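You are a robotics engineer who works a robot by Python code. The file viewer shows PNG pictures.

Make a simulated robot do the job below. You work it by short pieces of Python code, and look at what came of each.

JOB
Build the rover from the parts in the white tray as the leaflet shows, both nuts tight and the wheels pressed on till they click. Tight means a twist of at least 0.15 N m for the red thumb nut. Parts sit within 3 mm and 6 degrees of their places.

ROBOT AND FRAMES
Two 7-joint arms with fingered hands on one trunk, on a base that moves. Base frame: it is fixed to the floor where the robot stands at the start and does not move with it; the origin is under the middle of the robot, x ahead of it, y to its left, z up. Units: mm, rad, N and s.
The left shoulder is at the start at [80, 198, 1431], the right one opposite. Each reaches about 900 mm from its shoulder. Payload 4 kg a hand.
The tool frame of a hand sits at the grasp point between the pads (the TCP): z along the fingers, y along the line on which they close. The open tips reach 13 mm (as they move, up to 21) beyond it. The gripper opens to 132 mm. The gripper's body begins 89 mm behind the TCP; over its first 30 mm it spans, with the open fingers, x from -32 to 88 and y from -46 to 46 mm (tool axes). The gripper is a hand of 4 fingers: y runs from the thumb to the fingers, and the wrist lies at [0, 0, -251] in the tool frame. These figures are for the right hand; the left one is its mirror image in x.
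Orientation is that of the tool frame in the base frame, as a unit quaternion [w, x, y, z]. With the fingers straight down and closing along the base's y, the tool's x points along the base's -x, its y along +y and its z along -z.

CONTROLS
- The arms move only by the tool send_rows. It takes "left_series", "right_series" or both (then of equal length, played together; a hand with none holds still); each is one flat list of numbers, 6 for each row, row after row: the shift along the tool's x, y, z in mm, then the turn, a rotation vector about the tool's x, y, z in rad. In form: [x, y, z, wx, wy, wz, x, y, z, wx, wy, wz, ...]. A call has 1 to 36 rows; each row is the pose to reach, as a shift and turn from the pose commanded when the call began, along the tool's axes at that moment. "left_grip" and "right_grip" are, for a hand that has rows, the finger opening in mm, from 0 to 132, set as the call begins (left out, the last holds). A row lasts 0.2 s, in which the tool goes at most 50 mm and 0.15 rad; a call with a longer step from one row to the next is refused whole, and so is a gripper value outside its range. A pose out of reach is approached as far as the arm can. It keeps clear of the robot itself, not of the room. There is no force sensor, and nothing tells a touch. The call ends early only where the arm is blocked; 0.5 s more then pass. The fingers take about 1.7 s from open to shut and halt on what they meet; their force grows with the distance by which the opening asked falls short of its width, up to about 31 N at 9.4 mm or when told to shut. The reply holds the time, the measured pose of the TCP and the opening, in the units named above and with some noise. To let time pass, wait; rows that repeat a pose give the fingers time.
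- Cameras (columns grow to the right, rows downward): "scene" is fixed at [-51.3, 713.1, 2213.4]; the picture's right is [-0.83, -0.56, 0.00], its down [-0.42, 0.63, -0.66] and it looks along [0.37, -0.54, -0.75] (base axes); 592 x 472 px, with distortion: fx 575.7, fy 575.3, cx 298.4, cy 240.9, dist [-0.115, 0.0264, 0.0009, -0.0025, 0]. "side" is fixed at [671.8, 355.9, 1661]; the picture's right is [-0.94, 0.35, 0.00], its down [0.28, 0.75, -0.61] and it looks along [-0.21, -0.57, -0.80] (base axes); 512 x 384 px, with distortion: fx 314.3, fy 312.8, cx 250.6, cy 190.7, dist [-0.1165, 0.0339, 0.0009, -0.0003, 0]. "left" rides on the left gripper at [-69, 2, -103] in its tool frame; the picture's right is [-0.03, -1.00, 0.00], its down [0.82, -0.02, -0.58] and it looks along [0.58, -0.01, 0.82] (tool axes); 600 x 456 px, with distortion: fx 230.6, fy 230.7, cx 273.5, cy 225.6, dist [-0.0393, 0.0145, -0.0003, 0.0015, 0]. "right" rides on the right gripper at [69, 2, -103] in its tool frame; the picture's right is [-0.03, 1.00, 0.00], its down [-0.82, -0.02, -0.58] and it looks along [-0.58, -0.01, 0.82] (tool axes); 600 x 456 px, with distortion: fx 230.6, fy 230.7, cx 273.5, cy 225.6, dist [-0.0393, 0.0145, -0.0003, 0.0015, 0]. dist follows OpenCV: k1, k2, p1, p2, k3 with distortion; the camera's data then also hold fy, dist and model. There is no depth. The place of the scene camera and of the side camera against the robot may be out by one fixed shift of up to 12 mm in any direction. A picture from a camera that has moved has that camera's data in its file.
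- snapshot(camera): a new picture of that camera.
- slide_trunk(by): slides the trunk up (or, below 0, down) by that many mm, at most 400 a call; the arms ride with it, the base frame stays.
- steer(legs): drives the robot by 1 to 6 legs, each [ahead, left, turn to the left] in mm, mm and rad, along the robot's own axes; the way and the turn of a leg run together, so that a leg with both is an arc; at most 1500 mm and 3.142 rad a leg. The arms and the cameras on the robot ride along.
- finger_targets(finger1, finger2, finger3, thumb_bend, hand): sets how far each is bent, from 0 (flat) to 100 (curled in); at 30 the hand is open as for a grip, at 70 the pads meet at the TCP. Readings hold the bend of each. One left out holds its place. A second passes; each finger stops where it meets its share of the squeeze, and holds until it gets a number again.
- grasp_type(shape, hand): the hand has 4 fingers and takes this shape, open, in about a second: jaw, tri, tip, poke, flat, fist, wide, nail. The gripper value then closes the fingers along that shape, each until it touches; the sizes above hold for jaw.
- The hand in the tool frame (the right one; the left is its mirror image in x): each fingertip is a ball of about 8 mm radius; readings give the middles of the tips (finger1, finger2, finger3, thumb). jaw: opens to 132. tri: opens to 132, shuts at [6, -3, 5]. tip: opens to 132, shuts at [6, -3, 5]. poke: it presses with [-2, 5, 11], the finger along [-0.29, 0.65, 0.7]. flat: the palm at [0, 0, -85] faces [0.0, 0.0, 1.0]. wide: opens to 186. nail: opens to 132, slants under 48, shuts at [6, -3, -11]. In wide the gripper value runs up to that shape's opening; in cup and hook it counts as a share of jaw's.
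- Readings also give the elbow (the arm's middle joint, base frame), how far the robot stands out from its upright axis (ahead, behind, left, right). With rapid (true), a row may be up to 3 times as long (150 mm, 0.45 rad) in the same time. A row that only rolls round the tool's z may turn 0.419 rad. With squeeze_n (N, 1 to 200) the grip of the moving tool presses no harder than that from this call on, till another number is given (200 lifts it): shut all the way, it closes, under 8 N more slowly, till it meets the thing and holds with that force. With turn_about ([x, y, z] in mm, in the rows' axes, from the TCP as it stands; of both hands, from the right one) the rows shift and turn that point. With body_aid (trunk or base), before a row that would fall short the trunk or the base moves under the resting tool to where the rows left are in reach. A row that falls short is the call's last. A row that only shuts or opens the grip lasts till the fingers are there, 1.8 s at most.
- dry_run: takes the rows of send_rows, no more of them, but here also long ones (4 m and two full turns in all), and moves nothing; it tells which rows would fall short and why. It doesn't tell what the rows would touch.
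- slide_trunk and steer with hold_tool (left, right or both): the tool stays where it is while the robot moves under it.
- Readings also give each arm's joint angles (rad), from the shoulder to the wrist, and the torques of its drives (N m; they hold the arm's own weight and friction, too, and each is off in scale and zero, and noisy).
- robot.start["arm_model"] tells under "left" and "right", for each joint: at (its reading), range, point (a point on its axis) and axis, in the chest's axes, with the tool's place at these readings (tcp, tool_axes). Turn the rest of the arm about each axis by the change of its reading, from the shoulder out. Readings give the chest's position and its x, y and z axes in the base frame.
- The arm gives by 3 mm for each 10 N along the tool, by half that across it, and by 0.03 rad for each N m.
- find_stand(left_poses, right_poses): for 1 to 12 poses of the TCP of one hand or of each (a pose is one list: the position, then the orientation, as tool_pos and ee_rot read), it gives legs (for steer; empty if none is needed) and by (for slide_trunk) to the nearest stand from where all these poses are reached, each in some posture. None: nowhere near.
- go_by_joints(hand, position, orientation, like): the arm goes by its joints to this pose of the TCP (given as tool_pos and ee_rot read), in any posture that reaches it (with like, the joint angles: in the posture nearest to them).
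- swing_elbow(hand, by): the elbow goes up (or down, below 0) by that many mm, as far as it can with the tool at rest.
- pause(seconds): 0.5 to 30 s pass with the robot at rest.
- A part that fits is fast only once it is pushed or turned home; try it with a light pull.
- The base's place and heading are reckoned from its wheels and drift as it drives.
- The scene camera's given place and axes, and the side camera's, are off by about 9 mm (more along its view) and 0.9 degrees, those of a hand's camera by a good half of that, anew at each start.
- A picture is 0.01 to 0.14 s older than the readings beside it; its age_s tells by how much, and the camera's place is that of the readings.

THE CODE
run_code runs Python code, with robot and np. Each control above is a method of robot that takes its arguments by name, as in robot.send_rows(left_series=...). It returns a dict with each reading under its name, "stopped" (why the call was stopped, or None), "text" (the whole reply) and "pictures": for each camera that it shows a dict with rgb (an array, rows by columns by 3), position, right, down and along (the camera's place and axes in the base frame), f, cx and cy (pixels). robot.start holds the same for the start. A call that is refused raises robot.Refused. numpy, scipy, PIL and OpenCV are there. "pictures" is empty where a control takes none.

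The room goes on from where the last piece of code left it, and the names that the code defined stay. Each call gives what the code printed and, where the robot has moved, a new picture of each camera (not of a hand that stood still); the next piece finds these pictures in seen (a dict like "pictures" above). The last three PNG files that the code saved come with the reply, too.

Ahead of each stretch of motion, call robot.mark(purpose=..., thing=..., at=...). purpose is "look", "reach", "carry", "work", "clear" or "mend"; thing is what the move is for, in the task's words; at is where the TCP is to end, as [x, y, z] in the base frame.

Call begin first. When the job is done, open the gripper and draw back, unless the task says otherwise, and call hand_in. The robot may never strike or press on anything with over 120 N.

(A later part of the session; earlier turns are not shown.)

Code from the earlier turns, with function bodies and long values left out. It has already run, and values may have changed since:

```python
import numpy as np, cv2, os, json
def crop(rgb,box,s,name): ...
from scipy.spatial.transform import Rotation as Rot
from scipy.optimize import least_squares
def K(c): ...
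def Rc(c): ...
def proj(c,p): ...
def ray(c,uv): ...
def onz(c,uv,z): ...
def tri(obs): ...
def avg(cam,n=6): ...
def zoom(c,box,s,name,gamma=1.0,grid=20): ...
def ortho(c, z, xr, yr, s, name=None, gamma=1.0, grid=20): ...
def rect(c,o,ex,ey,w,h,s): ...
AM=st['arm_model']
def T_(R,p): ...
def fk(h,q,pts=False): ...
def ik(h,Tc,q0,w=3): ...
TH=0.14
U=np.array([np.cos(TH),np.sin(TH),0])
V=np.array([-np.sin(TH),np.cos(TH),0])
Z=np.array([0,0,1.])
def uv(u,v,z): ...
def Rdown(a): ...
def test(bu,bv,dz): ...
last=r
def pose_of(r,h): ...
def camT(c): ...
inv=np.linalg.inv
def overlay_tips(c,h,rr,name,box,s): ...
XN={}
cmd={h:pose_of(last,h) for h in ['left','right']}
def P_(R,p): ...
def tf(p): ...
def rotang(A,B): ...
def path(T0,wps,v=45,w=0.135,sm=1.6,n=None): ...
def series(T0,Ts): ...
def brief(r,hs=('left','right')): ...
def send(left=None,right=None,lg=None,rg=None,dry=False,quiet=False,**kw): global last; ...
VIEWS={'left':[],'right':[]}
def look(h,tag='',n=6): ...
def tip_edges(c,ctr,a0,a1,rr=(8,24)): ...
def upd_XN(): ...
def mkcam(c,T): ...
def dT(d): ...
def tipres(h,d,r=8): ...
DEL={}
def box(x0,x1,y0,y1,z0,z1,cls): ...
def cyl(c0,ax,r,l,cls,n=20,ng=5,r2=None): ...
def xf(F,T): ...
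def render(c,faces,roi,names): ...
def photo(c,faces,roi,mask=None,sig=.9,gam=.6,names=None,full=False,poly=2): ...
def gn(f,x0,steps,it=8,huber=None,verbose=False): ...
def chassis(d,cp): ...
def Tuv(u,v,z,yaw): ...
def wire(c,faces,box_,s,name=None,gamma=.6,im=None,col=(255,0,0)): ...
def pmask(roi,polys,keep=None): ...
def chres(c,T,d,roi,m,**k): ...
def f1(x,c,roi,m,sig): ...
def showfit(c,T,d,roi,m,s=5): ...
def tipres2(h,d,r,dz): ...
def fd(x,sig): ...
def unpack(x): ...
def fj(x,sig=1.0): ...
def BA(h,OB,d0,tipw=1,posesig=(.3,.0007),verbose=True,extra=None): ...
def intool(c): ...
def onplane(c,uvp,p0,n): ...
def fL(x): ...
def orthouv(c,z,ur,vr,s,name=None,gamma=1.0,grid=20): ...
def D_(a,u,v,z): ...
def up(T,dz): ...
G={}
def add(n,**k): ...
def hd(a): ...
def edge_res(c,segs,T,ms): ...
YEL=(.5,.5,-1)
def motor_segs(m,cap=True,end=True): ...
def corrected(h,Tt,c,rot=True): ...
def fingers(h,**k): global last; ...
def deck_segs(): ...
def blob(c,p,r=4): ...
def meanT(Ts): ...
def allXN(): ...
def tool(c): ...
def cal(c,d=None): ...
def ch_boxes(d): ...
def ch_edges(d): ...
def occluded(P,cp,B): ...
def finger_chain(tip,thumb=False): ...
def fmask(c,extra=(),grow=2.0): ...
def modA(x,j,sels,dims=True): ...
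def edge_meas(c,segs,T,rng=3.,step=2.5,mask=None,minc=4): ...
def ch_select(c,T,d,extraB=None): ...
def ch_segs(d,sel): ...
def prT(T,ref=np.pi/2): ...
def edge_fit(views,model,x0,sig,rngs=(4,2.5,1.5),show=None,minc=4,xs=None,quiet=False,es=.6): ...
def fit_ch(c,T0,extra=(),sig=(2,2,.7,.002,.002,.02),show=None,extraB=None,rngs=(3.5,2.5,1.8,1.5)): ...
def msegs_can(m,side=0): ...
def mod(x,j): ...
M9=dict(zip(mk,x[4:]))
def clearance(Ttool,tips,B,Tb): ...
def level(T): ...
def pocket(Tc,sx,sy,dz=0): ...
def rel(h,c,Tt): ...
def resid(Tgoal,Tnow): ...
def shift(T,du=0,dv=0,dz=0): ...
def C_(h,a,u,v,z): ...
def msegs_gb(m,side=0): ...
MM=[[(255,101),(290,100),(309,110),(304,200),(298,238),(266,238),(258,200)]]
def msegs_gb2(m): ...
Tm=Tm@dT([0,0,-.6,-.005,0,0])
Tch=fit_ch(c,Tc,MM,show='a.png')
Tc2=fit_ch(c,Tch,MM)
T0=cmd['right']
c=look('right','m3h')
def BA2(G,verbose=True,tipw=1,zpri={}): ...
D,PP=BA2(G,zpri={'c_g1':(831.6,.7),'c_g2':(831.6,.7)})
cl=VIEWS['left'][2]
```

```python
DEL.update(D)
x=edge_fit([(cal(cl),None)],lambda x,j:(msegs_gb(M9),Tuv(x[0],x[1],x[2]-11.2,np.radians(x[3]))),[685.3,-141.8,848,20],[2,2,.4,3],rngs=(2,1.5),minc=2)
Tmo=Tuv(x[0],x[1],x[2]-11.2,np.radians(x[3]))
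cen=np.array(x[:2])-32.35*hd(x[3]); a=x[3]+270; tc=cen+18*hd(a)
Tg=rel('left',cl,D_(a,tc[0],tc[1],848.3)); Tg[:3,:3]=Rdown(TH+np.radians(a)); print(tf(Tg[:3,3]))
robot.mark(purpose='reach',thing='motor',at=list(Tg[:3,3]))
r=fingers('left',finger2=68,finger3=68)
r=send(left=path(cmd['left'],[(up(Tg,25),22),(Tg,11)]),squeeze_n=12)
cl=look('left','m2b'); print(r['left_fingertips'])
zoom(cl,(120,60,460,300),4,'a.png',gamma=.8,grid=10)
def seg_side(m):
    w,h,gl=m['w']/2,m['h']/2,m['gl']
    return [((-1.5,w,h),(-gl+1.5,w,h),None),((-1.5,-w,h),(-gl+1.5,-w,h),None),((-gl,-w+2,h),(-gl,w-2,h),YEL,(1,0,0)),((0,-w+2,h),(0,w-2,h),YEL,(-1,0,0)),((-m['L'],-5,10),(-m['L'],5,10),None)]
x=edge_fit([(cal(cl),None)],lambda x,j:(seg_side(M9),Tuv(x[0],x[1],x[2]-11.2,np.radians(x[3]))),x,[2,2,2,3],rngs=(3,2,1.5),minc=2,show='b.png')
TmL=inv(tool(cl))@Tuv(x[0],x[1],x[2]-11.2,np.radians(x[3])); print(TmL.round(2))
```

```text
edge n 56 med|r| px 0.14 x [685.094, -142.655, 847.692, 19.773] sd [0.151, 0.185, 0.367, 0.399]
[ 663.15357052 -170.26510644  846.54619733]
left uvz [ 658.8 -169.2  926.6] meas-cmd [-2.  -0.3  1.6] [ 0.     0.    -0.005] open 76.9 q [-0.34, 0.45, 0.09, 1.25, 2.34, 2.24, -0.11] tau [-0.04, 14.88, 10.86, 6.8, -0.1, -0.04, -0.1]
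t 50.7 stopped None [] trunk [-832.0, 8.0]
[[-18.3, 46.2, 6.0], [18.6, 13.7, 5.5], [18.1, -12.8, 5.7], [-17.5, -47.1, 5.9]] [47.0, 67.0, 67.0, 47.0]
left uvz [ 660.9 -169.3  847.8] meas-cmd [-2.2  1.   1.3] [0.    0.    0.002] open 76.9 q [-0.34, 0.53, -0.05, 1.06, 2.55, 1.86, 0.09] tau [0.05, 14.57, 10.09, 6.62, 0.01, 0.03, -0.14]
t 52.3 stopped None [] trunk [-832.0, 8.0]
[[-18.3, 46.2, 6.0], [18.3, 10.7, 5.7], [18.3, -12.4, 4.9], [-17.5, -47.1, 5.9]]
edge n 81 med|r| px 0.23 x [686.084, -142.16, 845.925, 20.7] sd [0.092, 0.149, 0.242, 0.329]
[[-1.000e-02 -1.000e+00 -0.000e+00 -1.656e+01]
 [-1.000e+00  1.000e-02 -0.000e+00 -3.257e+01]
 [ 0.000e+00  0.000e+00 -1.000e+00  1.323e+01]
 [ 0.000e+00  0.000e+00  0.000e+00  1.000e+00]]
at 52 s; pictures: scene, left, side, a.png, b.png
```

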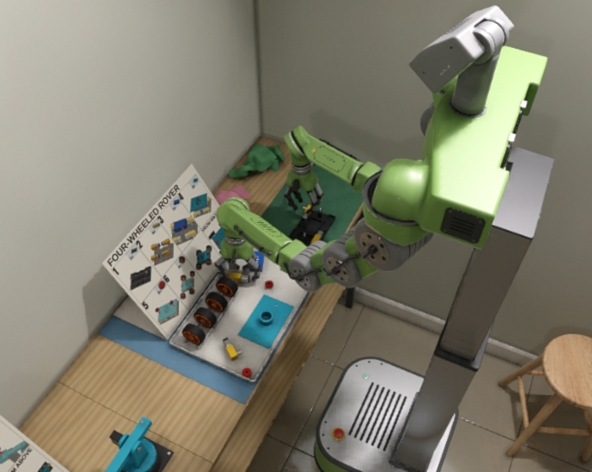

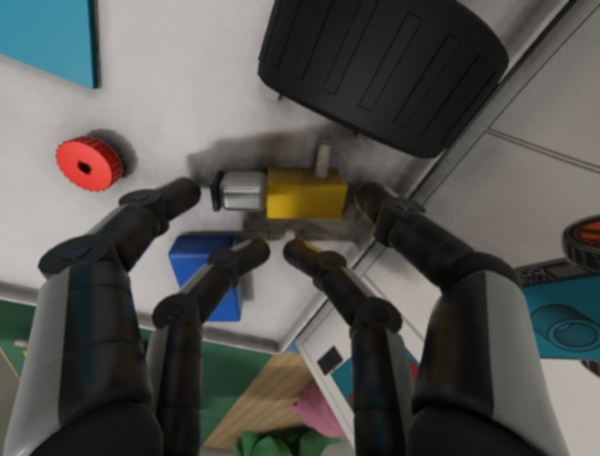

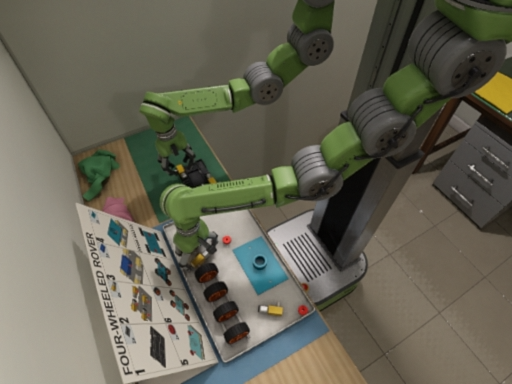

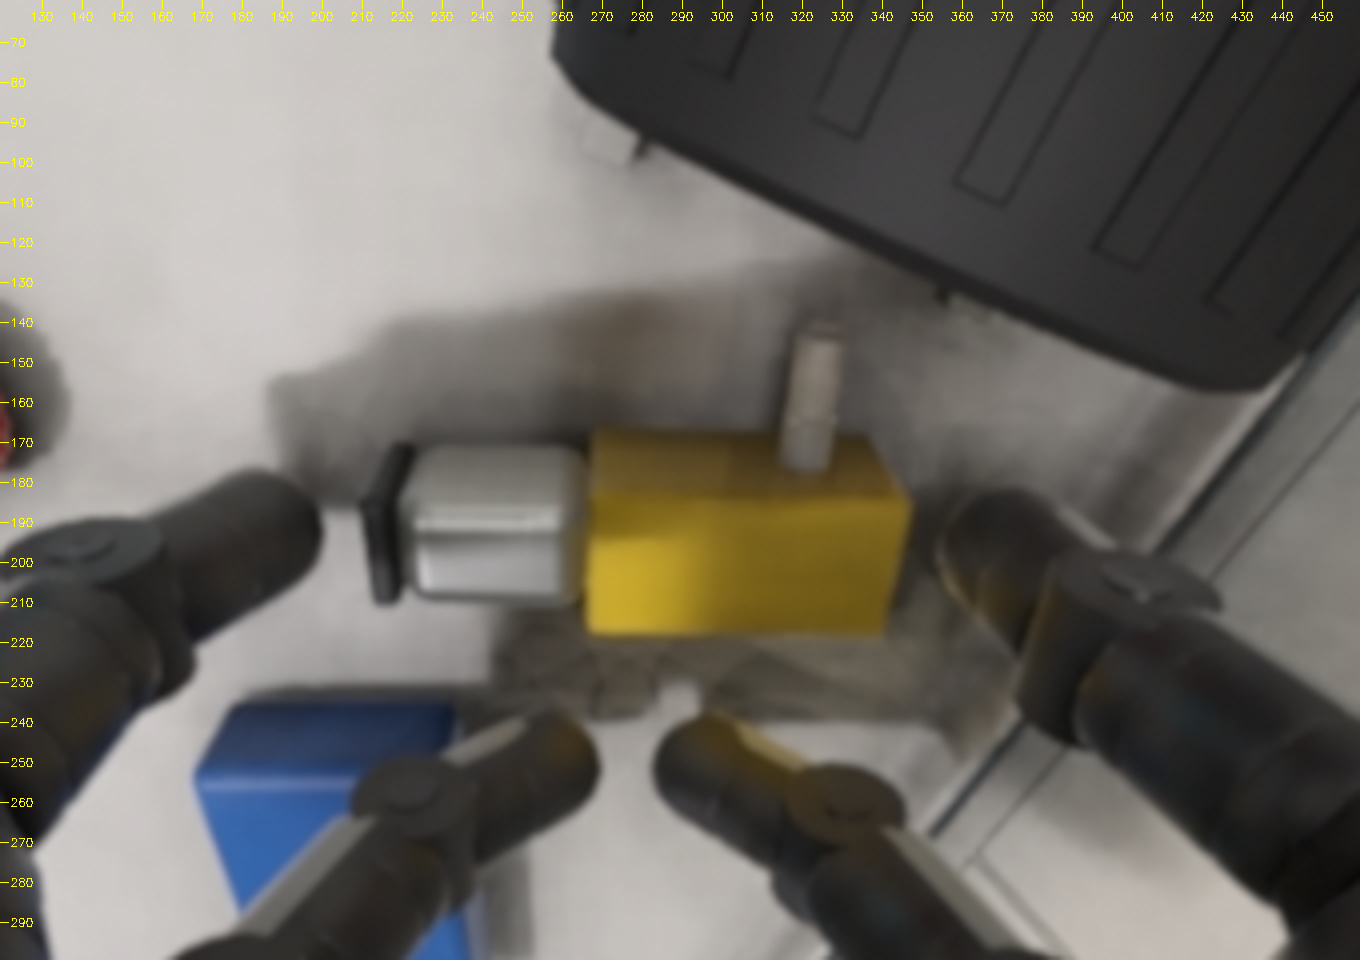

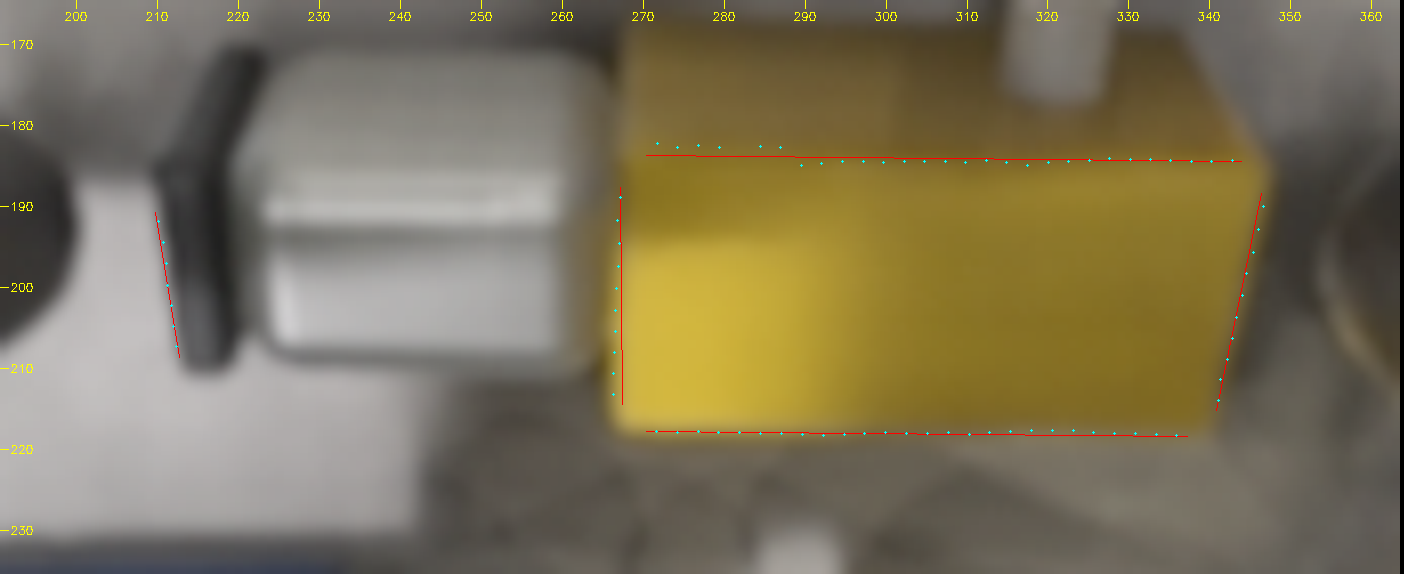

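```python
T0=cmd['left']
r=send(left=[up(T0,-1.5)],quiet=True)
r=fingers('left',finger1=62,thumb_bend=52)
robot.mark(purpose='carry',thing='motor',at=list(up(T0,75)[:3,3]))
T0=cmd['left']
r=send(left=path(T0,[(up(T0,15),10),(shift(T0,-10,-10,80),25)]))
cl=look('left','m2c'); print(r['left_fingertips'])
zoom(cl,(170,120,400,280),5,'a.png',gamma=.8,grid=10);
```

```text
left uvz [ 660.6 -169.7  846.5] meas-cmd [-2.6  0.5  1.5] [ 0.003  0.    -0.001] open 60.8 q [-0.34, 0.53, -0.06, 1.05, 2.56, 1.85, 0.1] tau [-0.34, 14.96, 9.64, 6.95, -0.02, 0.07, -0.1]
t 54.2 stopped None [] trunk [-832.0, 8.0]
[[-18.1, 38.7, 6.3], [18.2, 10.2, 4.9], [18.3, -12.4, 4.9], [-18.4, -36.6, 4.8]] [51.0, 69.0, 68.0, 52.0]
left uvz [ 649.8 -180.9  925.2] meas-cmd [-3.3 -0.7  0.2] [ 0.     0.    -0.001] open 60.9 q [-0.37, 0.42, 0.11, 1.26, 2.34, 2.24, -0.09] tau [0.51, 15.59, 10.3, 6.75, -0.1, 0.02, -0.17]
t 55.9 stopped None [] trunk [-832.0, 8.0]
[[-18.1, 38.7, 6.3], [18.2, 10.2, 4.9], [18.3, -12.4, 4.9], [-18.4, -36.6, 4.8]]
at 56 s; pictures: scene, left, side, a.png
```

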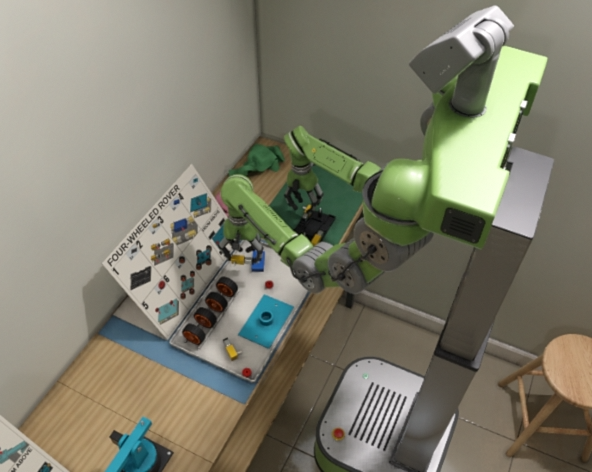

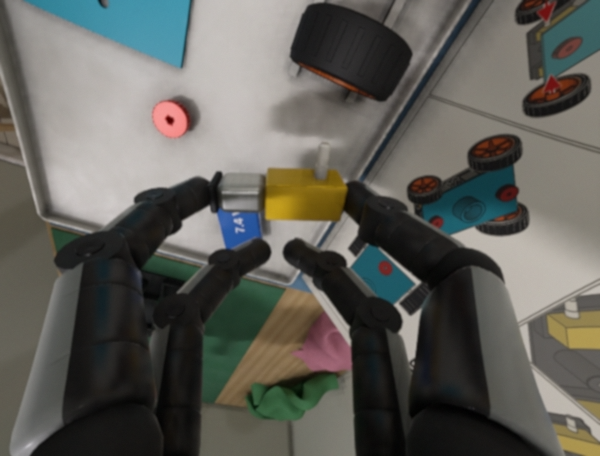

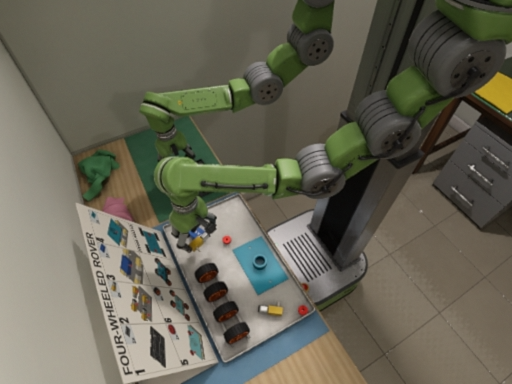

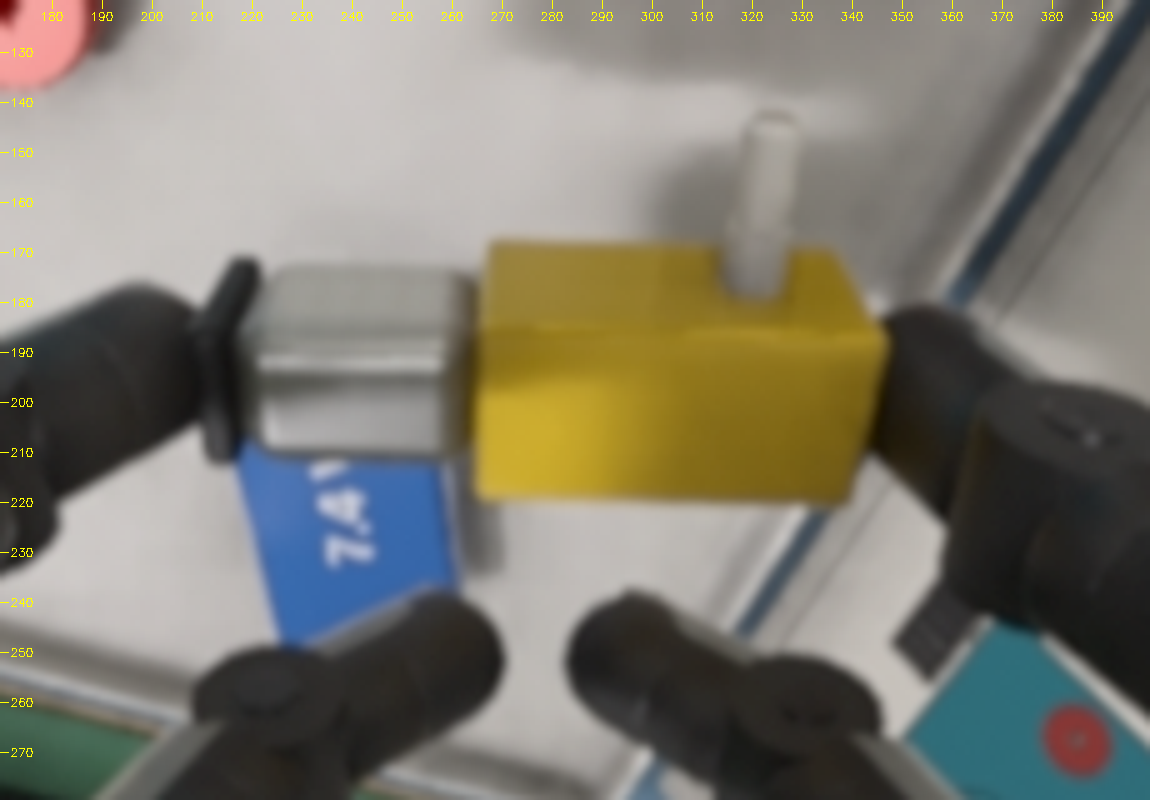

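```python
x=edge_fit([(intool(cl),None)],lambda y,j:(seg_side(M9)+[((-2,9.4,-11.2),(-9,9.4,-11.2),YEL,(0,0,1)),((-16,9.4,-11.2),(-35,9.4,-11.2),YEL,(0,0,1))],TmL@dT(y)),np.zeros(6),[2,2,2,.05,.02,.03],rngs=(3,2,1.5),minc=2)
TmL2=TmL@dT(x); print(TmL2.round(2))
FLIP=T_(np.diag([1,-1,-1.]),[0,0,0])
Tgrip_can=T_(np.diag([-1,1,-1.]),[18-30,0,10.9])
Tgrip_gb=T_(np.diag([1,-1,-1.]),[18+30,0,10.9])
def handover(roll,pos,TmL,Tgrip):
    R=Rot.from_rotvec(V*roll).as_matrix()@np.c_[Z,-U,-V]
    TL=T_(R,[0,0,0]); mid=(TL@TmL@np.array([-32,0,0,1]))[:3]; TL[:3,3]=pos-mid
    return TL,TL@TmL@FLIP@inv(Tgrip)
def chest(r): return T_(Rot.from_matrix(np.array(r['chest axes']).T).as_matrix(),r['chest position'])
def track(h,rows,r=None):
    r=r or last; q=np.array(r[h+'_joint angles']); Ci=inv(chest(r)); out=[];em=0
    for T in rows:
        q,e=ik(h,Ci@T,q,w=10); out.append(q); em=max(em,e)
    out=np.array(out); P=fk(h,q,True)[1]; P=P@chest(r)[:3,:3].T+chest(r)[:3,3]
    print(h,'n',len(rows),'err',round(em,1),'q',out[-1].round(2).tolist(),'min',out.min(0).round(2).tolist(),'max',out.max(0).round(2).tolist(),'elbow',tf(P[3]).round(0))
    return out
for roll in np.radians([-45,0,45]):
    TL,TR=handover(roll,uv(540,-260,1000),TmL2,Tgrip_can); print(np.degrees(roll),rotang(cmd['left'],TL),rotang(cmd['right'],TR))
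    track('left',path(cmd['left'],[TL])); track('right',path(cmd['right'],[TR@dT([0,0,-50,0,0,0])]))
```

```text
edge n 92 med|r| px 0.21 x [-0.84, -0.422, 1.618, -0.027, -0.015, -0.002] sd [0.105, 0.217, 0.368, 0.006, 0.011, 0.007]
[[-1.000e-02 -1.000e+00 -3.000e-02 -1.613e+01]
 [-1.000e+00  1.000e-02  2.000e-02 -3.174e+01]
 [-1.000e-02  3.000e-02 -1.000e+00  1.161e+01]
 [ 0.000e+00  0.000e+00  0.000e+00  1.000e+00]]
-45.0 1.8617833436802163 1.6615459266629569
left n 16 err 219.2 q [0.25, 1.1, -0.44, 0.07, 2.85, 2.85, -2.99] min [-0.36, 0.16, -0.44, 0.07, 2.38, 1.99, -2.99] max [0.25, 1.1, 0.14, 2.13, 2.85, 2.85, -0.1] elbow [ 462.   66. 1240.]
right n 14 err 106.8 q [0.51, 0.16, 0.88, 0.04, 2.85, 2.85, -1.17] min [0.18, -0.06, 0.68, 0.04, 2.39, 2.21, -1.17] max [0.51, 0.16, 0.98, 0.96, 2.85, 2.85, -0.94] elbow [ 356. -493. 1207.]
0.0 1.6002807169114648 2.021259471127799
left n 14 err 215.5 q [0.26, 1.12, -0.44, 0.04, 2.85, 2.85, -2.28] min [-0.35, 0.23, -0.44, 0.04, 2.39, 2.14, -2.28] max [0.26, 1.12, 0.13, 1.91, 2.85, 2.85, -0.1] elbow [ 464.   68. 1244.]
right n 17 err 90.5 q [0.5, 1.1, -0.44, 0.11, 2.85, 2.85, -0.66] min [0.17, -0.05, -0.44, 0.04, 2.37, 2.21, -0.93] max [0.5, 1.1, 0.76, 0.95, 2.85, 2.85, -0.5] elbow [ 437. -534. 1239.]
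45.0 1.6185009320032646 2.5165480490466696
left n 14 err 200.9 q [0.26, 1.13, -0.44, 0.04, 2.85, 2.85, -1.49] min [-0.35, 0.33, -0.44, 0.04, 2.39, 2.23, -1.49] max [0.26, 1.13, 0.12, 1.69, 2.85, 2.85, -0.06] elbow [ 467.   68. 1247.]
right n 21 err 84.5 q [0.51, 1.05, -0.44, 0.15, 2.85, 2.85, 0.12] min [0.17, -0.05, -0.44, 0.04, 2.28, 2.21, -0.92] max [0.51, 1.05, 0.75, 0.95, 2.85, 2.85, 0.12] elbow [ 428. -531. 1226.]
at 56 s; pictures: none, as the robot has not moved
```

```python
def iks(h,T,r=None,n=40,seed=0):
    r=r or last; Ci=inv(chest(r)); rng=np.random.default_rng(seed); rg=np.array(AM[h]['range']); sols=[]
    qn=np.array(r[h+'_joint angles'])
    for j5 in (-2.4,-.8,.8,2.4):
        for j6 in (-2,2):
            for j7 in (-2,0,2):
                q0=np.r_[qn[:4],j5,j6,j7]; q,e=ik(h,Ci@T,q0,w=2)
                if e<1 and not any(np.abs(q[4:]-s[4:]).max()<.6 for s in sols): sols.append(q)
    return sols
def trace(h,q0,q1,n=9,r=None):
    C=chest(r or last); out=[]
    for t in np.linspace(0,1,n):
        T,P=fk(h,q0*(1-t)+q1*t,True); T=C@T; w_=T@np.array([0,0,-251,1]); out.append((tf(T[:3,3]).round(0).tolist(),tf(w_[:3]).round(0).tolist()))
    return out
for h,nm,T in [('right','a270',D_(270,550,-420,850)),('right','a180',D_(180,550,-420,850)),('left','a232',D_(232,535,55,850)),('left','a270',D_(270,655,50,865))]:
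    print(h,nm,[s.round(2).tolist() for s in iks(h,T)])
for roll in np.radians([-45,0,45]):
    TL,TR=handover(roll,uv(540,-260,1000),TmL2,Tgrip_can); print('roll',np.degrees(roll))
    for h,T in (('left',TL),('right',TR@dT([0,0,-50,0,0,0]))):
        for s in iks(h,T): print(' ',h,s.round(2).tolist())
```

```text
right a270 [[0.06, -0.41, 1.01, 0.91, 0.58, -1.83, -2.62], [0.06, -0.2, 0.51, 1.34, 2.46, 2.03, -0.73]]
right a180 [[0.06, -0.47, 1.17, 0.75, 0.54, -1.75, -1.09], [0.06, -0.15, 0.41, 1.41, 2.45, 2.05, 0.82]]
left a232 [[0.17, -0.24, 0.54, 1.35, 0.67, -2.02, 2.98], [0.17, 0.03, -0.01, 1.71, 2.41, 2.13, -1.57]]
left a270 [[0.12, 0.3, 0.21, 1.12, 0.65, -1.99, -2.6], [0.12, 0.42, -0.06, 1.29, 2.47, 2.02, -0.79]]
roll -45.0
  left [0.02, 0.05, -0.05, 1.44, -2.21, 1.94, -1.56]
  left [0.02, -0.0, 0.04, 1.38, 2.2, -1.94, 2.84]
  right [0.45, -0.08, 0.76, 0.58, -2.81, 2.6, -0.62]
  right [0.45, -0.07, 1.1, 0.04, 2.31, -2.51, -1.91]
roll 0.0
  left [0.02, 0.02, 0.07, 1.34, -2.21, 1.94, -0.77]
  left [0.02, 0.06, -0.02, 1.4, 2.2, -1.94, -2.64]
  right [0.43, 0.02, 0.75, 0.4, -2.83, 2.58, 0.08]
  right [0.43, 0.05, 0.94, 0.04, 2.3, -2.51, -1.16]
roll 45.0
  left [0.02, 0.12, -0.07, 1.36, -2.21, 1.94, -0.0]
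  left [0.02, 0.09, -0.0, 1.32, 2.2, -1.94, -1.88]
  right [0.43, 0.13, 0.81, 0.04, 2.3, -2.53, -0.41]
at 56 s; pictures: none, as the robot has not moved
```

```python
TL,TR=handover(0,uv(520,-205,1010),TmL2,Tgrip_can)
TLs=TL; TRs=TR@dT([0,0,-55,0,0,0])
Ci=inv(chest(last))
qL0=np.array(last['left_joint angles']); qR0=np.array(last['right_joint angles'])
for roll in (0,45,90):
    TL,TR=handover(np.radians(roll),uv(520,-205,1010),TmL2,Tgrip_can); TRs=TR@dT([0,0,-55,0,0,0])
    qL,e=ik('left',Ci@TL,np.r_[qL0[:4],2.2,-2,-2.6+np.radians(roll)],w=2); qR,e2=ik('right',Ci@TRs,np.r_[qR0[:4],2.3,-2.3,-1.1+np.radians(roll)],w=2)
    print(roll,qL.round(2),round(e,1),qR.round(2),round(e2,1))
    if roll==0:
        for a,b in zip(trace('left',qL0,qL),trace('right',qR0,qR)): print(a,'   ',b)
```

```text
0 [ 0.19 -0.01  0.02  1.46  2.32 -2.19 -2.47] 0.0 [ 0.33 -0.15  0.66  0.8   2.39 -2.44 -0.9 ] 0.0
([649.0, -180.0, 927.0], [648.0, -180.0, 1178.0])     ([590.0, -469.0, 893.0], [611.0, -471.0, 1143.0])
([745.0, -99.0, 929.0], [644.0, -143.0, 1155.0])     ([660.0, -561.0, 896.0], [605.0, -479.0, 1127.0])
([821.0, -49.0, 974.0], [637.0, -108.0, 1133.0])     ([738.0, -609.0, 942.0], [599.0, -486.0, 1111.0])
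([862.0, -37.0, 1041.0], [625.0, -74.0, 1113.0])     ([802.0, -601.0, 1011.0], [592.0, -493.0, 1095.0])
([860.0, -60.0, 1105.0], [610.0, -42.0, 1093.0])     ([831.0, -542.0, 1079.0], [584.0, -500.0, 1080.0])
([813.0, -107.0, 1144.0], [591.0, -12.0, 1074.0])     ([813.0, -451.0, 1122.0], [575.0, -506.0, 1064.0])
([731.0, -157.0, 1144.0], [570.0, 14.0, 1057.0])     ([749.0, -358.0, 1126.0], [566.0, -512.0, 1049.0])
([628.0, -192.0, 1102.0], [546.0, 38.0, 1041.0])     ([650.0, -290.0, 1086.0], [556.0, -517.0, 1034.0])
([520.0, -193.0, 1026.0], [520.0, 58.0, 1026.0])     ([541.0, -271.0, 1012.0], [545.0, -521.0, 1019.0])
45 [ 0.18  0.03  0.01  1.41  2.32 -2.18 -1.71] 0.0 [ 0.33 -0.1   0.6   0.75  2.4  -2.46 -0.16] 0.0
90 [ 0.18  0.06 -0.    1.36  2.31 -2.18 -0.97] 0.0 [ 0.35 -0.13  0.6   0.75  2.43 -2.49  0.61] 0.0
at 56 s; pictures: none, as the robot has not moved
```

```python
TL,TR=handover(0,uv(500,-205,1010),TmL2,Tgrip_can); TRs=TR@dT([0,0,-55,0,0,0])
robot.mark(purpose='carry',thing='motor',at=list(TL[:3,3]))
rl=path(cmd['left'],[D_(280,480,-90,970)],v=38); rr=path(cmd['right'],[D_(262,545,-470,945)],n=len(rl))
track('left',rl); track('right',rr)
r=send(left=rl,right=rr)
Ci=inv(chest(last)); qL0=np.array(last['left_joint angles']); qR0=np.array(last['right_joint angles'])
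qL,e=ik('left',Ci@TL,np.r_[qL0[:4],2.2,-2,-2.6],w=2); qR,e2=ik('right',Ci@TRs,np.r_[qR0[:4],2.3,-2.3,-1.1],w=2)
print(qL.round(2),e,qR.round(2),e2)
for a,b in zip(trace('left',qL0,qL),trace('right',qR0,qR)): print(a,'   ',b)
```

```text
left n 7 err 0.0 q [-0.29, -0.38, 0.62, 1.79, 1.93, 2.77, -0.75] min [-0.36, -0.38, 0.12, 1.29, 1.93, 2.27, -0.75] max [-0.29, 0.39, 0.62, 1.79, 2.32, 2.77, -0.13] elbow [ 203.   -9. 1116.]
right n 7 err 0.0 q [0.2, -0.39, 0.96, 1.27, 2.28, 2.33, -0.92] min [0.17, -0.39, 0.77, 1.0, 2.28, 2.19, -0.93] max [0.2, -0.09, 0.96, 1.27, 2.37, 2.33, -0.92] elbow [ 247. -411. 1150.]
left uvz [477.8 -91.2 971.7] meas-cmd [-2.2 -1.2  1.7] [-0.001  0.004 -0.004] open 61.2 q [-0.29, -0.38, 0.61, 1.81, 1.89, 2.81, -0.79] tau [0.31, 5.47, 9.17, 7.37, -0.01, 0.0, -0.15]
right uvz [ 543.1 -470.7  944.5] meas-cmd [-1.9 -0.7 -0.5] [-0.003  0.     0.004] open 30.9 q [0.2, -0.4, 0.97, 1.27, 2.27, 2.34, -0.92] tau [-0.66, 7.3, 10.0, 6.09, -0.07, -0.09, -0.03]
t 58.6 stopped None [] trunk [-832.0, 8.0]
[ 0.2  -0.22  0.35  1.31  2.33 -2.21 -2.49] 0.0002280394105626179 [ 0.35 -0.23  0.71  0.83  2.41 -2.47 -0.88] 0.00022661027370682224
([475.0, -90.0, 971.0], [476.0, -90.0, 1222.0])     ([543.0, -471.0, 947.0], [543.0, -470.0, 1198.0])
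([556.0, 15.0, 973.0], [489.0, -74.0, 1198.0])     ([607.0, -571.0, 950.0], [545.0, -478.0, 1175.0])
([644.0, 74.0, 1016.0], [499.0, -57.0, 1174.0])     ([685.0, -625.0, 995.0], [547.0, -485.0, 1152.0])
([719.0, 74.0, 1076.0], [507.0, -38.0, 1149.0])     ([753.0, -618.0, 1060.0], [547.0, -492.0, 1129.0])
([759.0, 23.0, 1129.0], [511.0, -19.0, 1124.0])     ([789.0, -556.0, 1119.0], [545.0, -499.0, 1107.0])
([751.0, -56.0, 1157.0], [513.0, 1.0, 1099.0])     ([780.0, -460.0, 1151.0], [542.0, -505.0, 1084.0])
([694.0, -135.0, 1149.0], [512.0, 20.0, 1075.0])     ([722.0, -361.0, 1143.0], [538.0, -511.0, 1062.0])
([603.0, -186.0, 1103.0], [507.0, 39.0, 1050.0])     ([628.0, -291.0, 1094.0], [532.0, -517.0, 1040.0])
([500.0, -193.0, 1026.0], [500.0, 58.0, 1026.0])     ([521.0, -271.0, 1012.0], [525.0, -521.0, 1019.0])
at 59 s; pictures: scene, right, left, side
```

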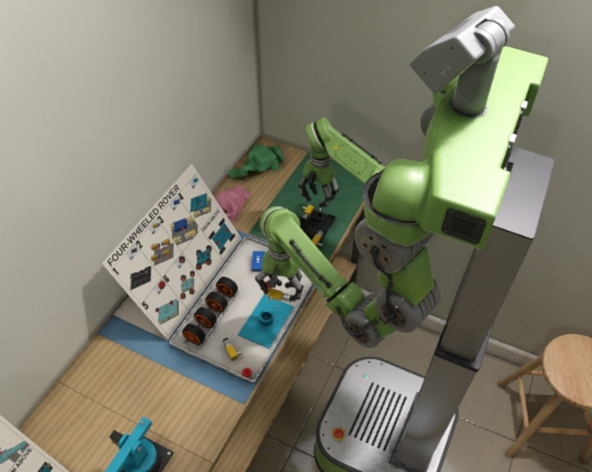

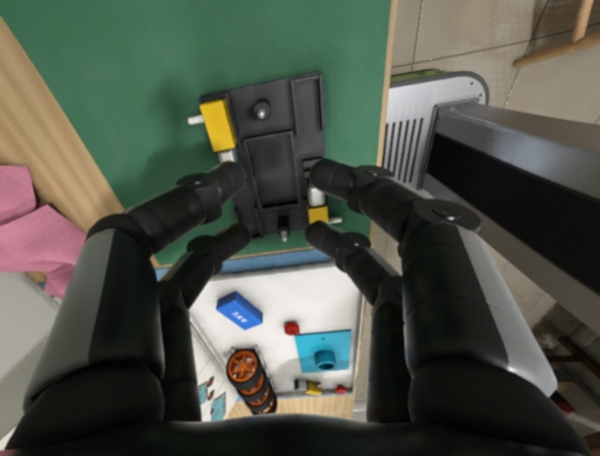

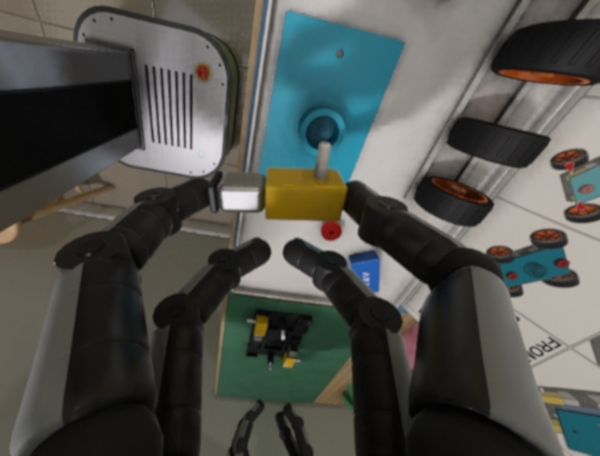

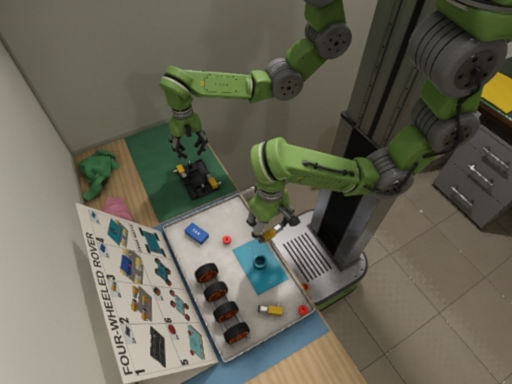

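```python
cl=look('left','m2d'); cr=look('right','ov1')
def quat(T): q=Rot.from_matrix(T[:3,:3]).as_quat(); return [float(q[3]),*map(float,q[:3])]
def gbj(h,T,like):
    global last
    r=robot.go_by_joints(hand=h,position=[float(x) for x in T[:3,3]],orientation=quat(T),like=[float(x) for x in like]); last=r; cmd[h]=T.copy(); brief(r,(h,)); return r
try:
    r=gbj('left',TL,qL)
except robot.Refused as e: print('refused',e)
```

```text
refused it found no way there; nothing moved
at 59 s; pictures: scene, side
```

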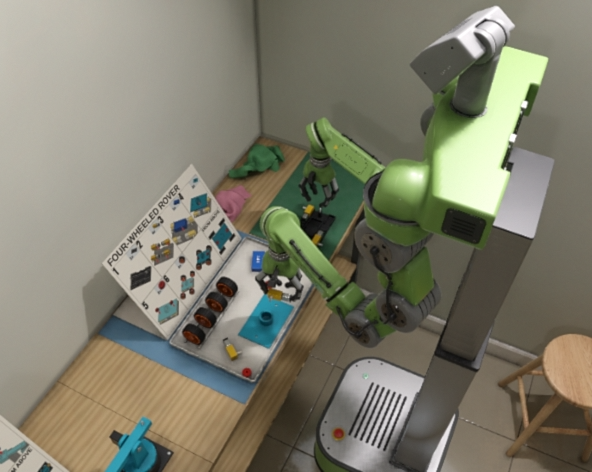

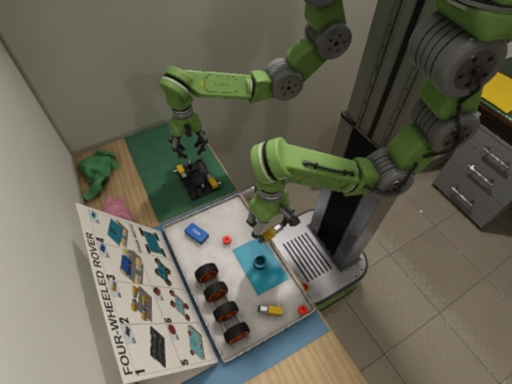

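```python
def jrows(h,q0,q1,Tend,vmax=45,wmax=.14):
    C=chest(last); ts=np.linspace(0,1,300); Ts=[C@fk(h,q0*(1-t)+q1*t) for t in ts]
    E0=inv(Ts[0])@cmd[h]; E1=inv(Ts[-1])@Tend; v0=np.r_[E0[:3,3],Rot.from_matrix(E0[:3,:3]).as_rotvec()]; v1=np.r_[E1[:3,3],Rot.from_matrix(E1[:3,:3]).as_rotvec()]
    Ts=[T@dT(v0*(1-t)+v1*t) for T,t in zip(Ts,ts)]
    s=np.r_[0,np.cumsum([max(np.linalg.norm(a[:3,3]-b[:3,3])/vmax,rotang(a,b)/wmax) for a,b in zip(Ts[:-1],Ts[1:])])]
    N=int(np.ceil(s[-1]+1)); k=np.arange(1,N+1); sk=np.clip((k-.5)/(N-1),0,1)*s[-1]
    return [Ts[min(299,int(np.searchsorted(s,x)))] for x in sk[:-1]]+[Tend]
rl=jrows('left',qL0,qL,TL); rr=jrows('right',qR0,qR,TRs); print(len(rl),len(rr))
if len(rl)<=36: d=send(left=rl,dry=True)
if len(rr)<=36: d=send(right=rr,dry=True)
```

```text
40 32
right hand would fall short: row 24, 25, 26, 27, 28, 29, 30, 31, 32 (row 24: joint 5 at its end (1 is at the shoulder); short by 29.0 mm and 5.48 rad; another posture of the arm reaches the last pose; with body_aid the robot looks for a place from which the rows are in reach)
right fingertips at the last pose, as now bent (base frame): [[534.0, -193.0, 1035.0], [570.0, -187.0, 1034.0], [569.0, -189.0, 988.0], [534.0, -195.0, 989.0]]
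at 59 s; pictures: scene, side
```

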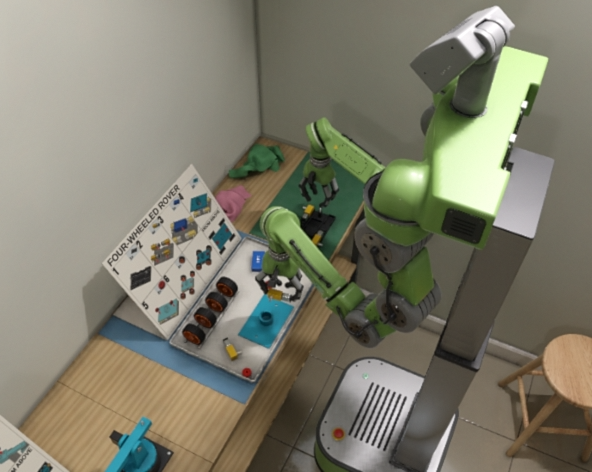

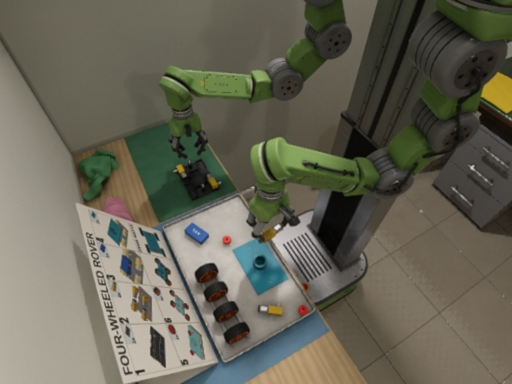

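```python
def dev(h,q0,q1):
    C=chest(last); P=np.array([(C@fk(h,q0*(1-t)+q1*t))[:3,3] for t in np.linspace(0,1,40)]); a,b=P[0],P[-1]
    t=np.clip((P-a)@(b-a)/((b-a)@(b-a)),0,1); d1=np.linalg.norm(P-(a+np.outer(t,b-a)),axis=1).max(); d2=np.linalg.norm(P-(a+np.outer(np.linspace(0,1,40),b-a)),axis=1).max()
    return round(d1),round(d2),tf(P).max(0).round(),tf(P).min(0).round(),tf(b).round()
best={}
for h,q0,q1 in (('left',qL0,qL),('right',qR0,qR)):
    for j6 in (-.7,-1.0,-1.3):
        for j5 in (1.0,1.4,1.8,2.2):
            q=q1.copy(); q[5]=j6; q[4]=j5; q[6]=.5*(q0[6]+q1[6]); print(h,j5,j6,dev(h,q0,q), round(rotang(chest(last)@fk(h,q),TL if h=='left' else TRs),2))
```

```text
left 1.0 -0.7 (280, 297, array([ 760.,  174., 1132.]), array([475., -90., 903.]), array([710.,  -5., 903.])) 1.67
left 1.4 -0.7 (236, 266, array([ 760.,  160., 1098.]), array([475., -90., 950.]), array([722., -33., 950.])) 1.71
left 1.8 -0.7 (191, 231, array([ 760.,  141., 1071.]), array([475., -90., 963.]), array([ 731.,  -40., 1006.])) 1.82
left 2.2 -0.7 (156, 195, array([ 760.,  116., 1065.]), array([475., -90., 960.]), array([ 735.,  -25., 1060.])) 1.98
left 1.0 -1.0 (325, 329, array([ 762.,  164., 1141.]), array([475., -90., 865.]), array([668., -37., 865.])) 1.58
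left 1.4 -1.0 (282, 300, array([ 762.,  150., 1112.]), array([475., -90., 925.]), array([684., -80., 925.])) 1.55
left 1.8 -1.0 (234, 265, array([ 762.,  131., 1090.]), array([475., -95., 964.]), array([697., -95., 997.])) 1.6
left 2.2 -1.0 (194, 228, array([ 762.,  108., 1088.]), array([475., -90., 962.]), array([ 704.,  -81., 1071.])) 1.72
left 1.0 -1.3 (359, 359, array([ 763.,  155., 1150.]), array([475., -90., 832.]), array([614., -55., 832.])) 1.54
left 1.4 -1.3 (327, 331, array([ 763.,  141., 1125.]), array([ 475., -111.,  898.]), array([ 634., -111.,  898.])) 1.43
left 1.8 -1.3 (279, 297, array([ 763.,  123., 1106.]), array([ 475., -138.,  965.]), array([ 651., -138.,  981.])) 1.4
left 2.2 -1.3 (235, 261, array([ 763.,  102., 1107.]), array([ 475., -130.,  963.]), array([ 661., -130., 1070.])) 1.47
right 1.0 -0.7 (277, 277, array([ 776., -471., 1071.]), array([ 543., -708.,  872.]), array([ 725., -484.,  872.])) 1.49
right 1.4 -0.7 (249, 250, array([ 778., -460., 1046.]), array([ 543., -693.,  919.]), array([ 747., -460.,  919.])) 1.46
right 1.8 -0.7 (215, 218, array([ 781., -457., 1028.]), array([ 543., -674.,  938.]), array([ 763., -457.,  973.])) 1.52
right 2.2 -0.7 (178, 184, array([ 782., -471., 1030.]), array([ 543., -651.,  935.]), array([ 772., -475., 1026.])) 1.66
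right 1.0 -1.0 (301, 307, array([ 782., -445., 1080.]), array([ 543., -701.,  840.]), array([ 684., -445.,  840.])) 1.34
right 1.4 -1.0 (281, 282, array([ 784., -408., 1059.]), array([ 543., -687.,  899.]), array([ 714., -408.,  899.])) 1.24
right 1.8 -1.0 (251, 251, array([ 786., -397., 1047.]), array([ 543., -669.,  939.]), array([ 738., -397.,  970.])) 1.25
right 2.2 -1.0 (214, 216, array([ 786., -415., 1055.]), array([ 543., -648.,  937.]), array([ 751., -415., 1042.])) 1.36
right 1.0 -1.3 (306, 335, array([ 786., -418., 1088.]), array([ 543., -696.,  815.]), array([ 630., -418.,  815.])) 1.23
right 1.4 -1.3 (296, 312, array([ 788., -368., 1072.]), array([ 543., -681.,  879.]), array([ 667., -368.,  879.])) 1.05
right 1.8 -1.3 (278, 282, array([ 789., -348., 1064.]), array([ 543., -665.,  941.]), array([ 697., -348.,  961.])) 0.99
right 2.2 -1.3 (248, 248, array([ 789., -361., 1076.]), array([ 543., -645.,  939.]), array([ 716., -361., 1047.])) 1.07
at 59 s; pictures: none, as the robot has not moved
```

```python
for h,q0,q1 in (('left',qL0,qL),('right',qR0,qR)):
    q=q1.copy(); q[5]=-.72; q[4]=2.33; q[6]=q1[6]; print(h,dev(h,q0,q)); T=chest(last)@fk(h,q)
    robot.mark(purpose='carry' if h=='left' else 'reach',thing='motor',at=list((TL if h=='left' else TR)[:3,3]))
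    try: r=gbj(h,T,q)
    except robot.Refused as e: print('refused',e); break
```

```text
left (149, 186, array([ 760.,  106., 1078.]), array([475., -90., 959.]), array([ 734.,  -19., 1078.]))
refused it found no way there; nothing moved
at 59 s; pictures: scene, side
```

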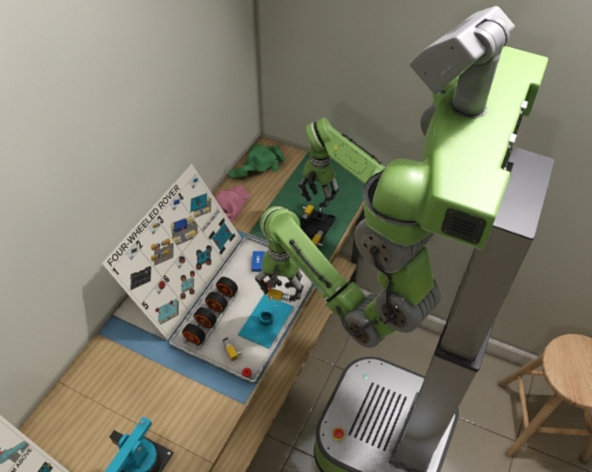

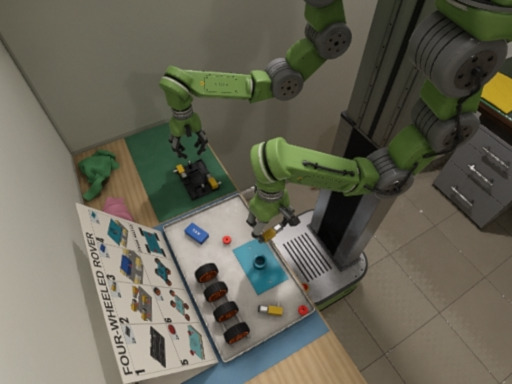

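```python
h,q0,q1='right',qR0,qR
q=q1.copy(); q[5]=-.65; q[4]=2.4; print(h,dev(h,q0,q)); T=chest(last)@fk(h,q)
robot.mark(purpose='reach',thing='motor',at=list(TR[:3,3]))
try: r=gbj(h,T,q)
except robot.Refused as e: print('refused',e)
```

```text
right (154, 161, array([ 781., -471., 1044.]), array([ 543., -639.,  932.]), array([ 774., -500., 1044.]))
right uvz [ 774.  -500.4 1044.4] meas-cmd [ 0.  -0.2  0.3] [-0.     0.005 -0.001] open 30.9 q [0.35, -0.25, 0.74, 0.81, 2.4, -0.65, -0.88] tau [-0.3, 9.43, 9.74, 6.22, 0.36, -0.63, 0.02]
t 62.5 stopped None [] trunk [-836.0, 4.0]
at 62 s; pictures: scene, right, side
```

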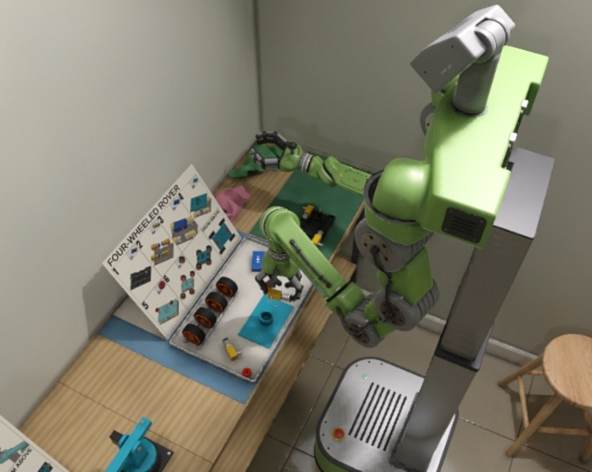

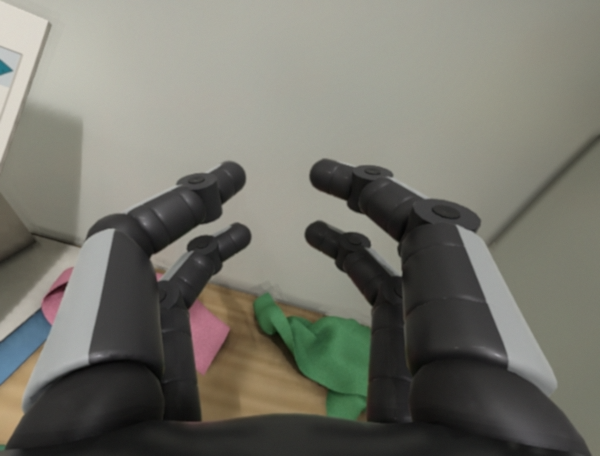

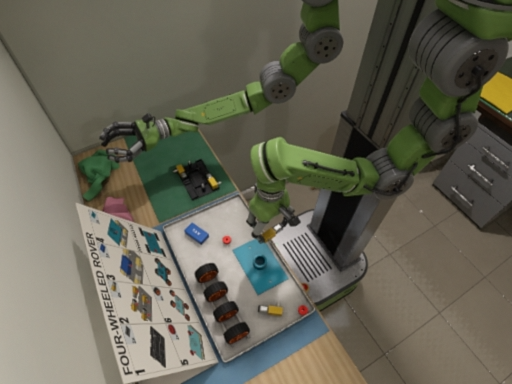

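```python
h='left'; q0=np.array(last['left_joint angles']); print(q0)
robot.mark(purpose='carry',thing='motor',at=list(TL[:3,3]))
for j5,j6,j7 in ((2.55,-.6,-2.4),(2.55,-.5,-1.6),(2.3,-.45,-1.0)):
    q=qL.copy(); q[4:]=j5,j6,j7; print(dev(h,q0,q)); T=chest(last)@fk(h,q)
    try: r=gbj(h,T,q); break
    except robot.Refused as e: print('refused',e)
```

```text
[-0.288 -0.353  0.565  1.84   1.876  2.831 -0.808]
(126, 157, array([ 758.,   96., 1089.]), array([475., -89., 955.]), array([ 740.,   22., 1089.]))
refused it found no way there; nothing moved
(115, 147, array([ 757.,   98., 1076.]), array([475., -89., 954.]), array([ 745.,   38., 1076.]))
refused it found no way there; nothing moved
(123, 161, array([ 756.,  120., 1051.]), array([475., -89., 957.]), array([ 748.,   30., 1051.]))
left uvz [ 748.3   30.4 1050.4] meas-cmd [ 0.2  0.1 -0.9] [-0.002 -0.004 -0.002] open 60.9 q [0.2, -0.25, 0.38, 1.32, 2.29, -0.45, -0.99] tau [0.54, 8.14, 9.43, 7.93, 0.39, -0.55, -0.15]
t 67.0 stopped None [] trunk [-836.0, 4.0]
at 67 s; pictures: scene, left, side
```

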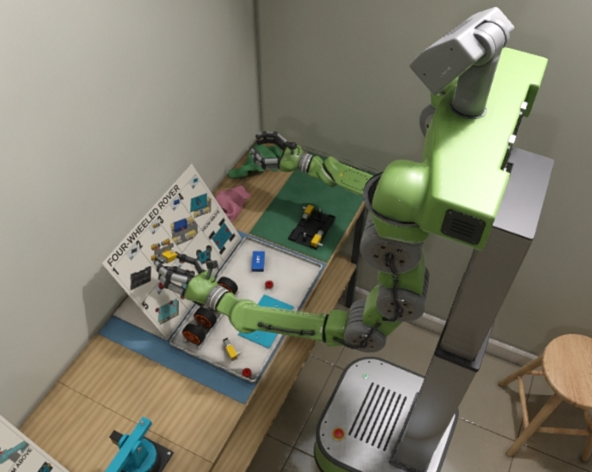

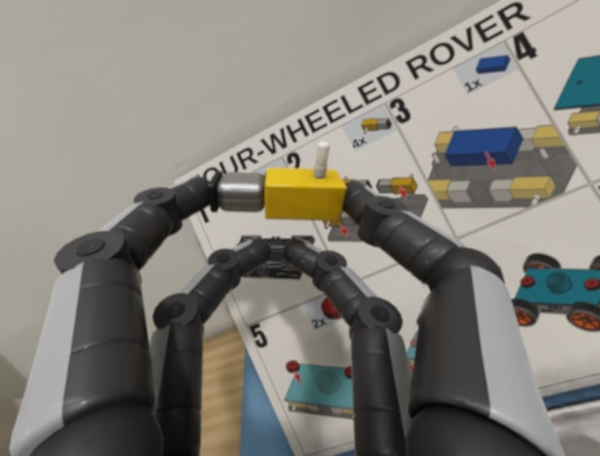

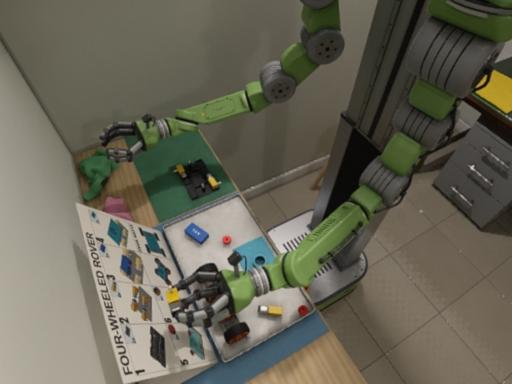

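```python
cl=look('left','leaf'); zoom(cl,(320,30,600,340),3.6,'a.png',grid=0)
TL,TR=handover(0,uv(520,-205,1010),TmL2,Tgrip_can); TRs=TR@dT([0,0,-50,0,0,0])
Ci=inv(chest(last)); qL0=np.array(last['left_joint angles']); qR0=np.array(last['right_joint angles'])
qL,e=ik('left',Ci@TL,np.r_[qL0[:4],2.3,-2.2,-2.5],w=2); qR,e2=ik('right',Ci@TRs,np.r_[qR0[:4],2.3,-2.4,-1.1],w=2)
rl=jrows('left',qL0,qL,TL); rr=jrows('right',qR0,qR,TRs); print(len(rl),len(rr))
rr=[cmd['right']]*max(0,len(rl)-len(rr))+rr
print([round(float(np.linalg.norm(a[:3,3]-b[:3,3]))) for a,b in zip(rl,rr)])
d=send(left=rl,right=rr,dry=True)
```

```text
22 14
[523, 507, 493, 478, 463, 449, 436, 423, 397, 358, 321, 285, 250, 218, 188, 161, 137, 116, 98, 85, 78, 77]
every row is in reach
left fingertips at the last pose, as now bent (base frame): [[504.0, -130.0, 1008.0], [533.0, -125.0, 1044.0], [555.0, -122.0, 1044.0], [579.0, -118.0, 1008.0]]
right fingertips at the last pose, as now bent (base frame): [[554.0, -185.0, 1034.0], [590.0, -178.0, 1034.0], [590.0, -181.0, 988.0], [554.0, -186.0, 988.0]]
at 67 s; pictures: scene, side, a.png
```

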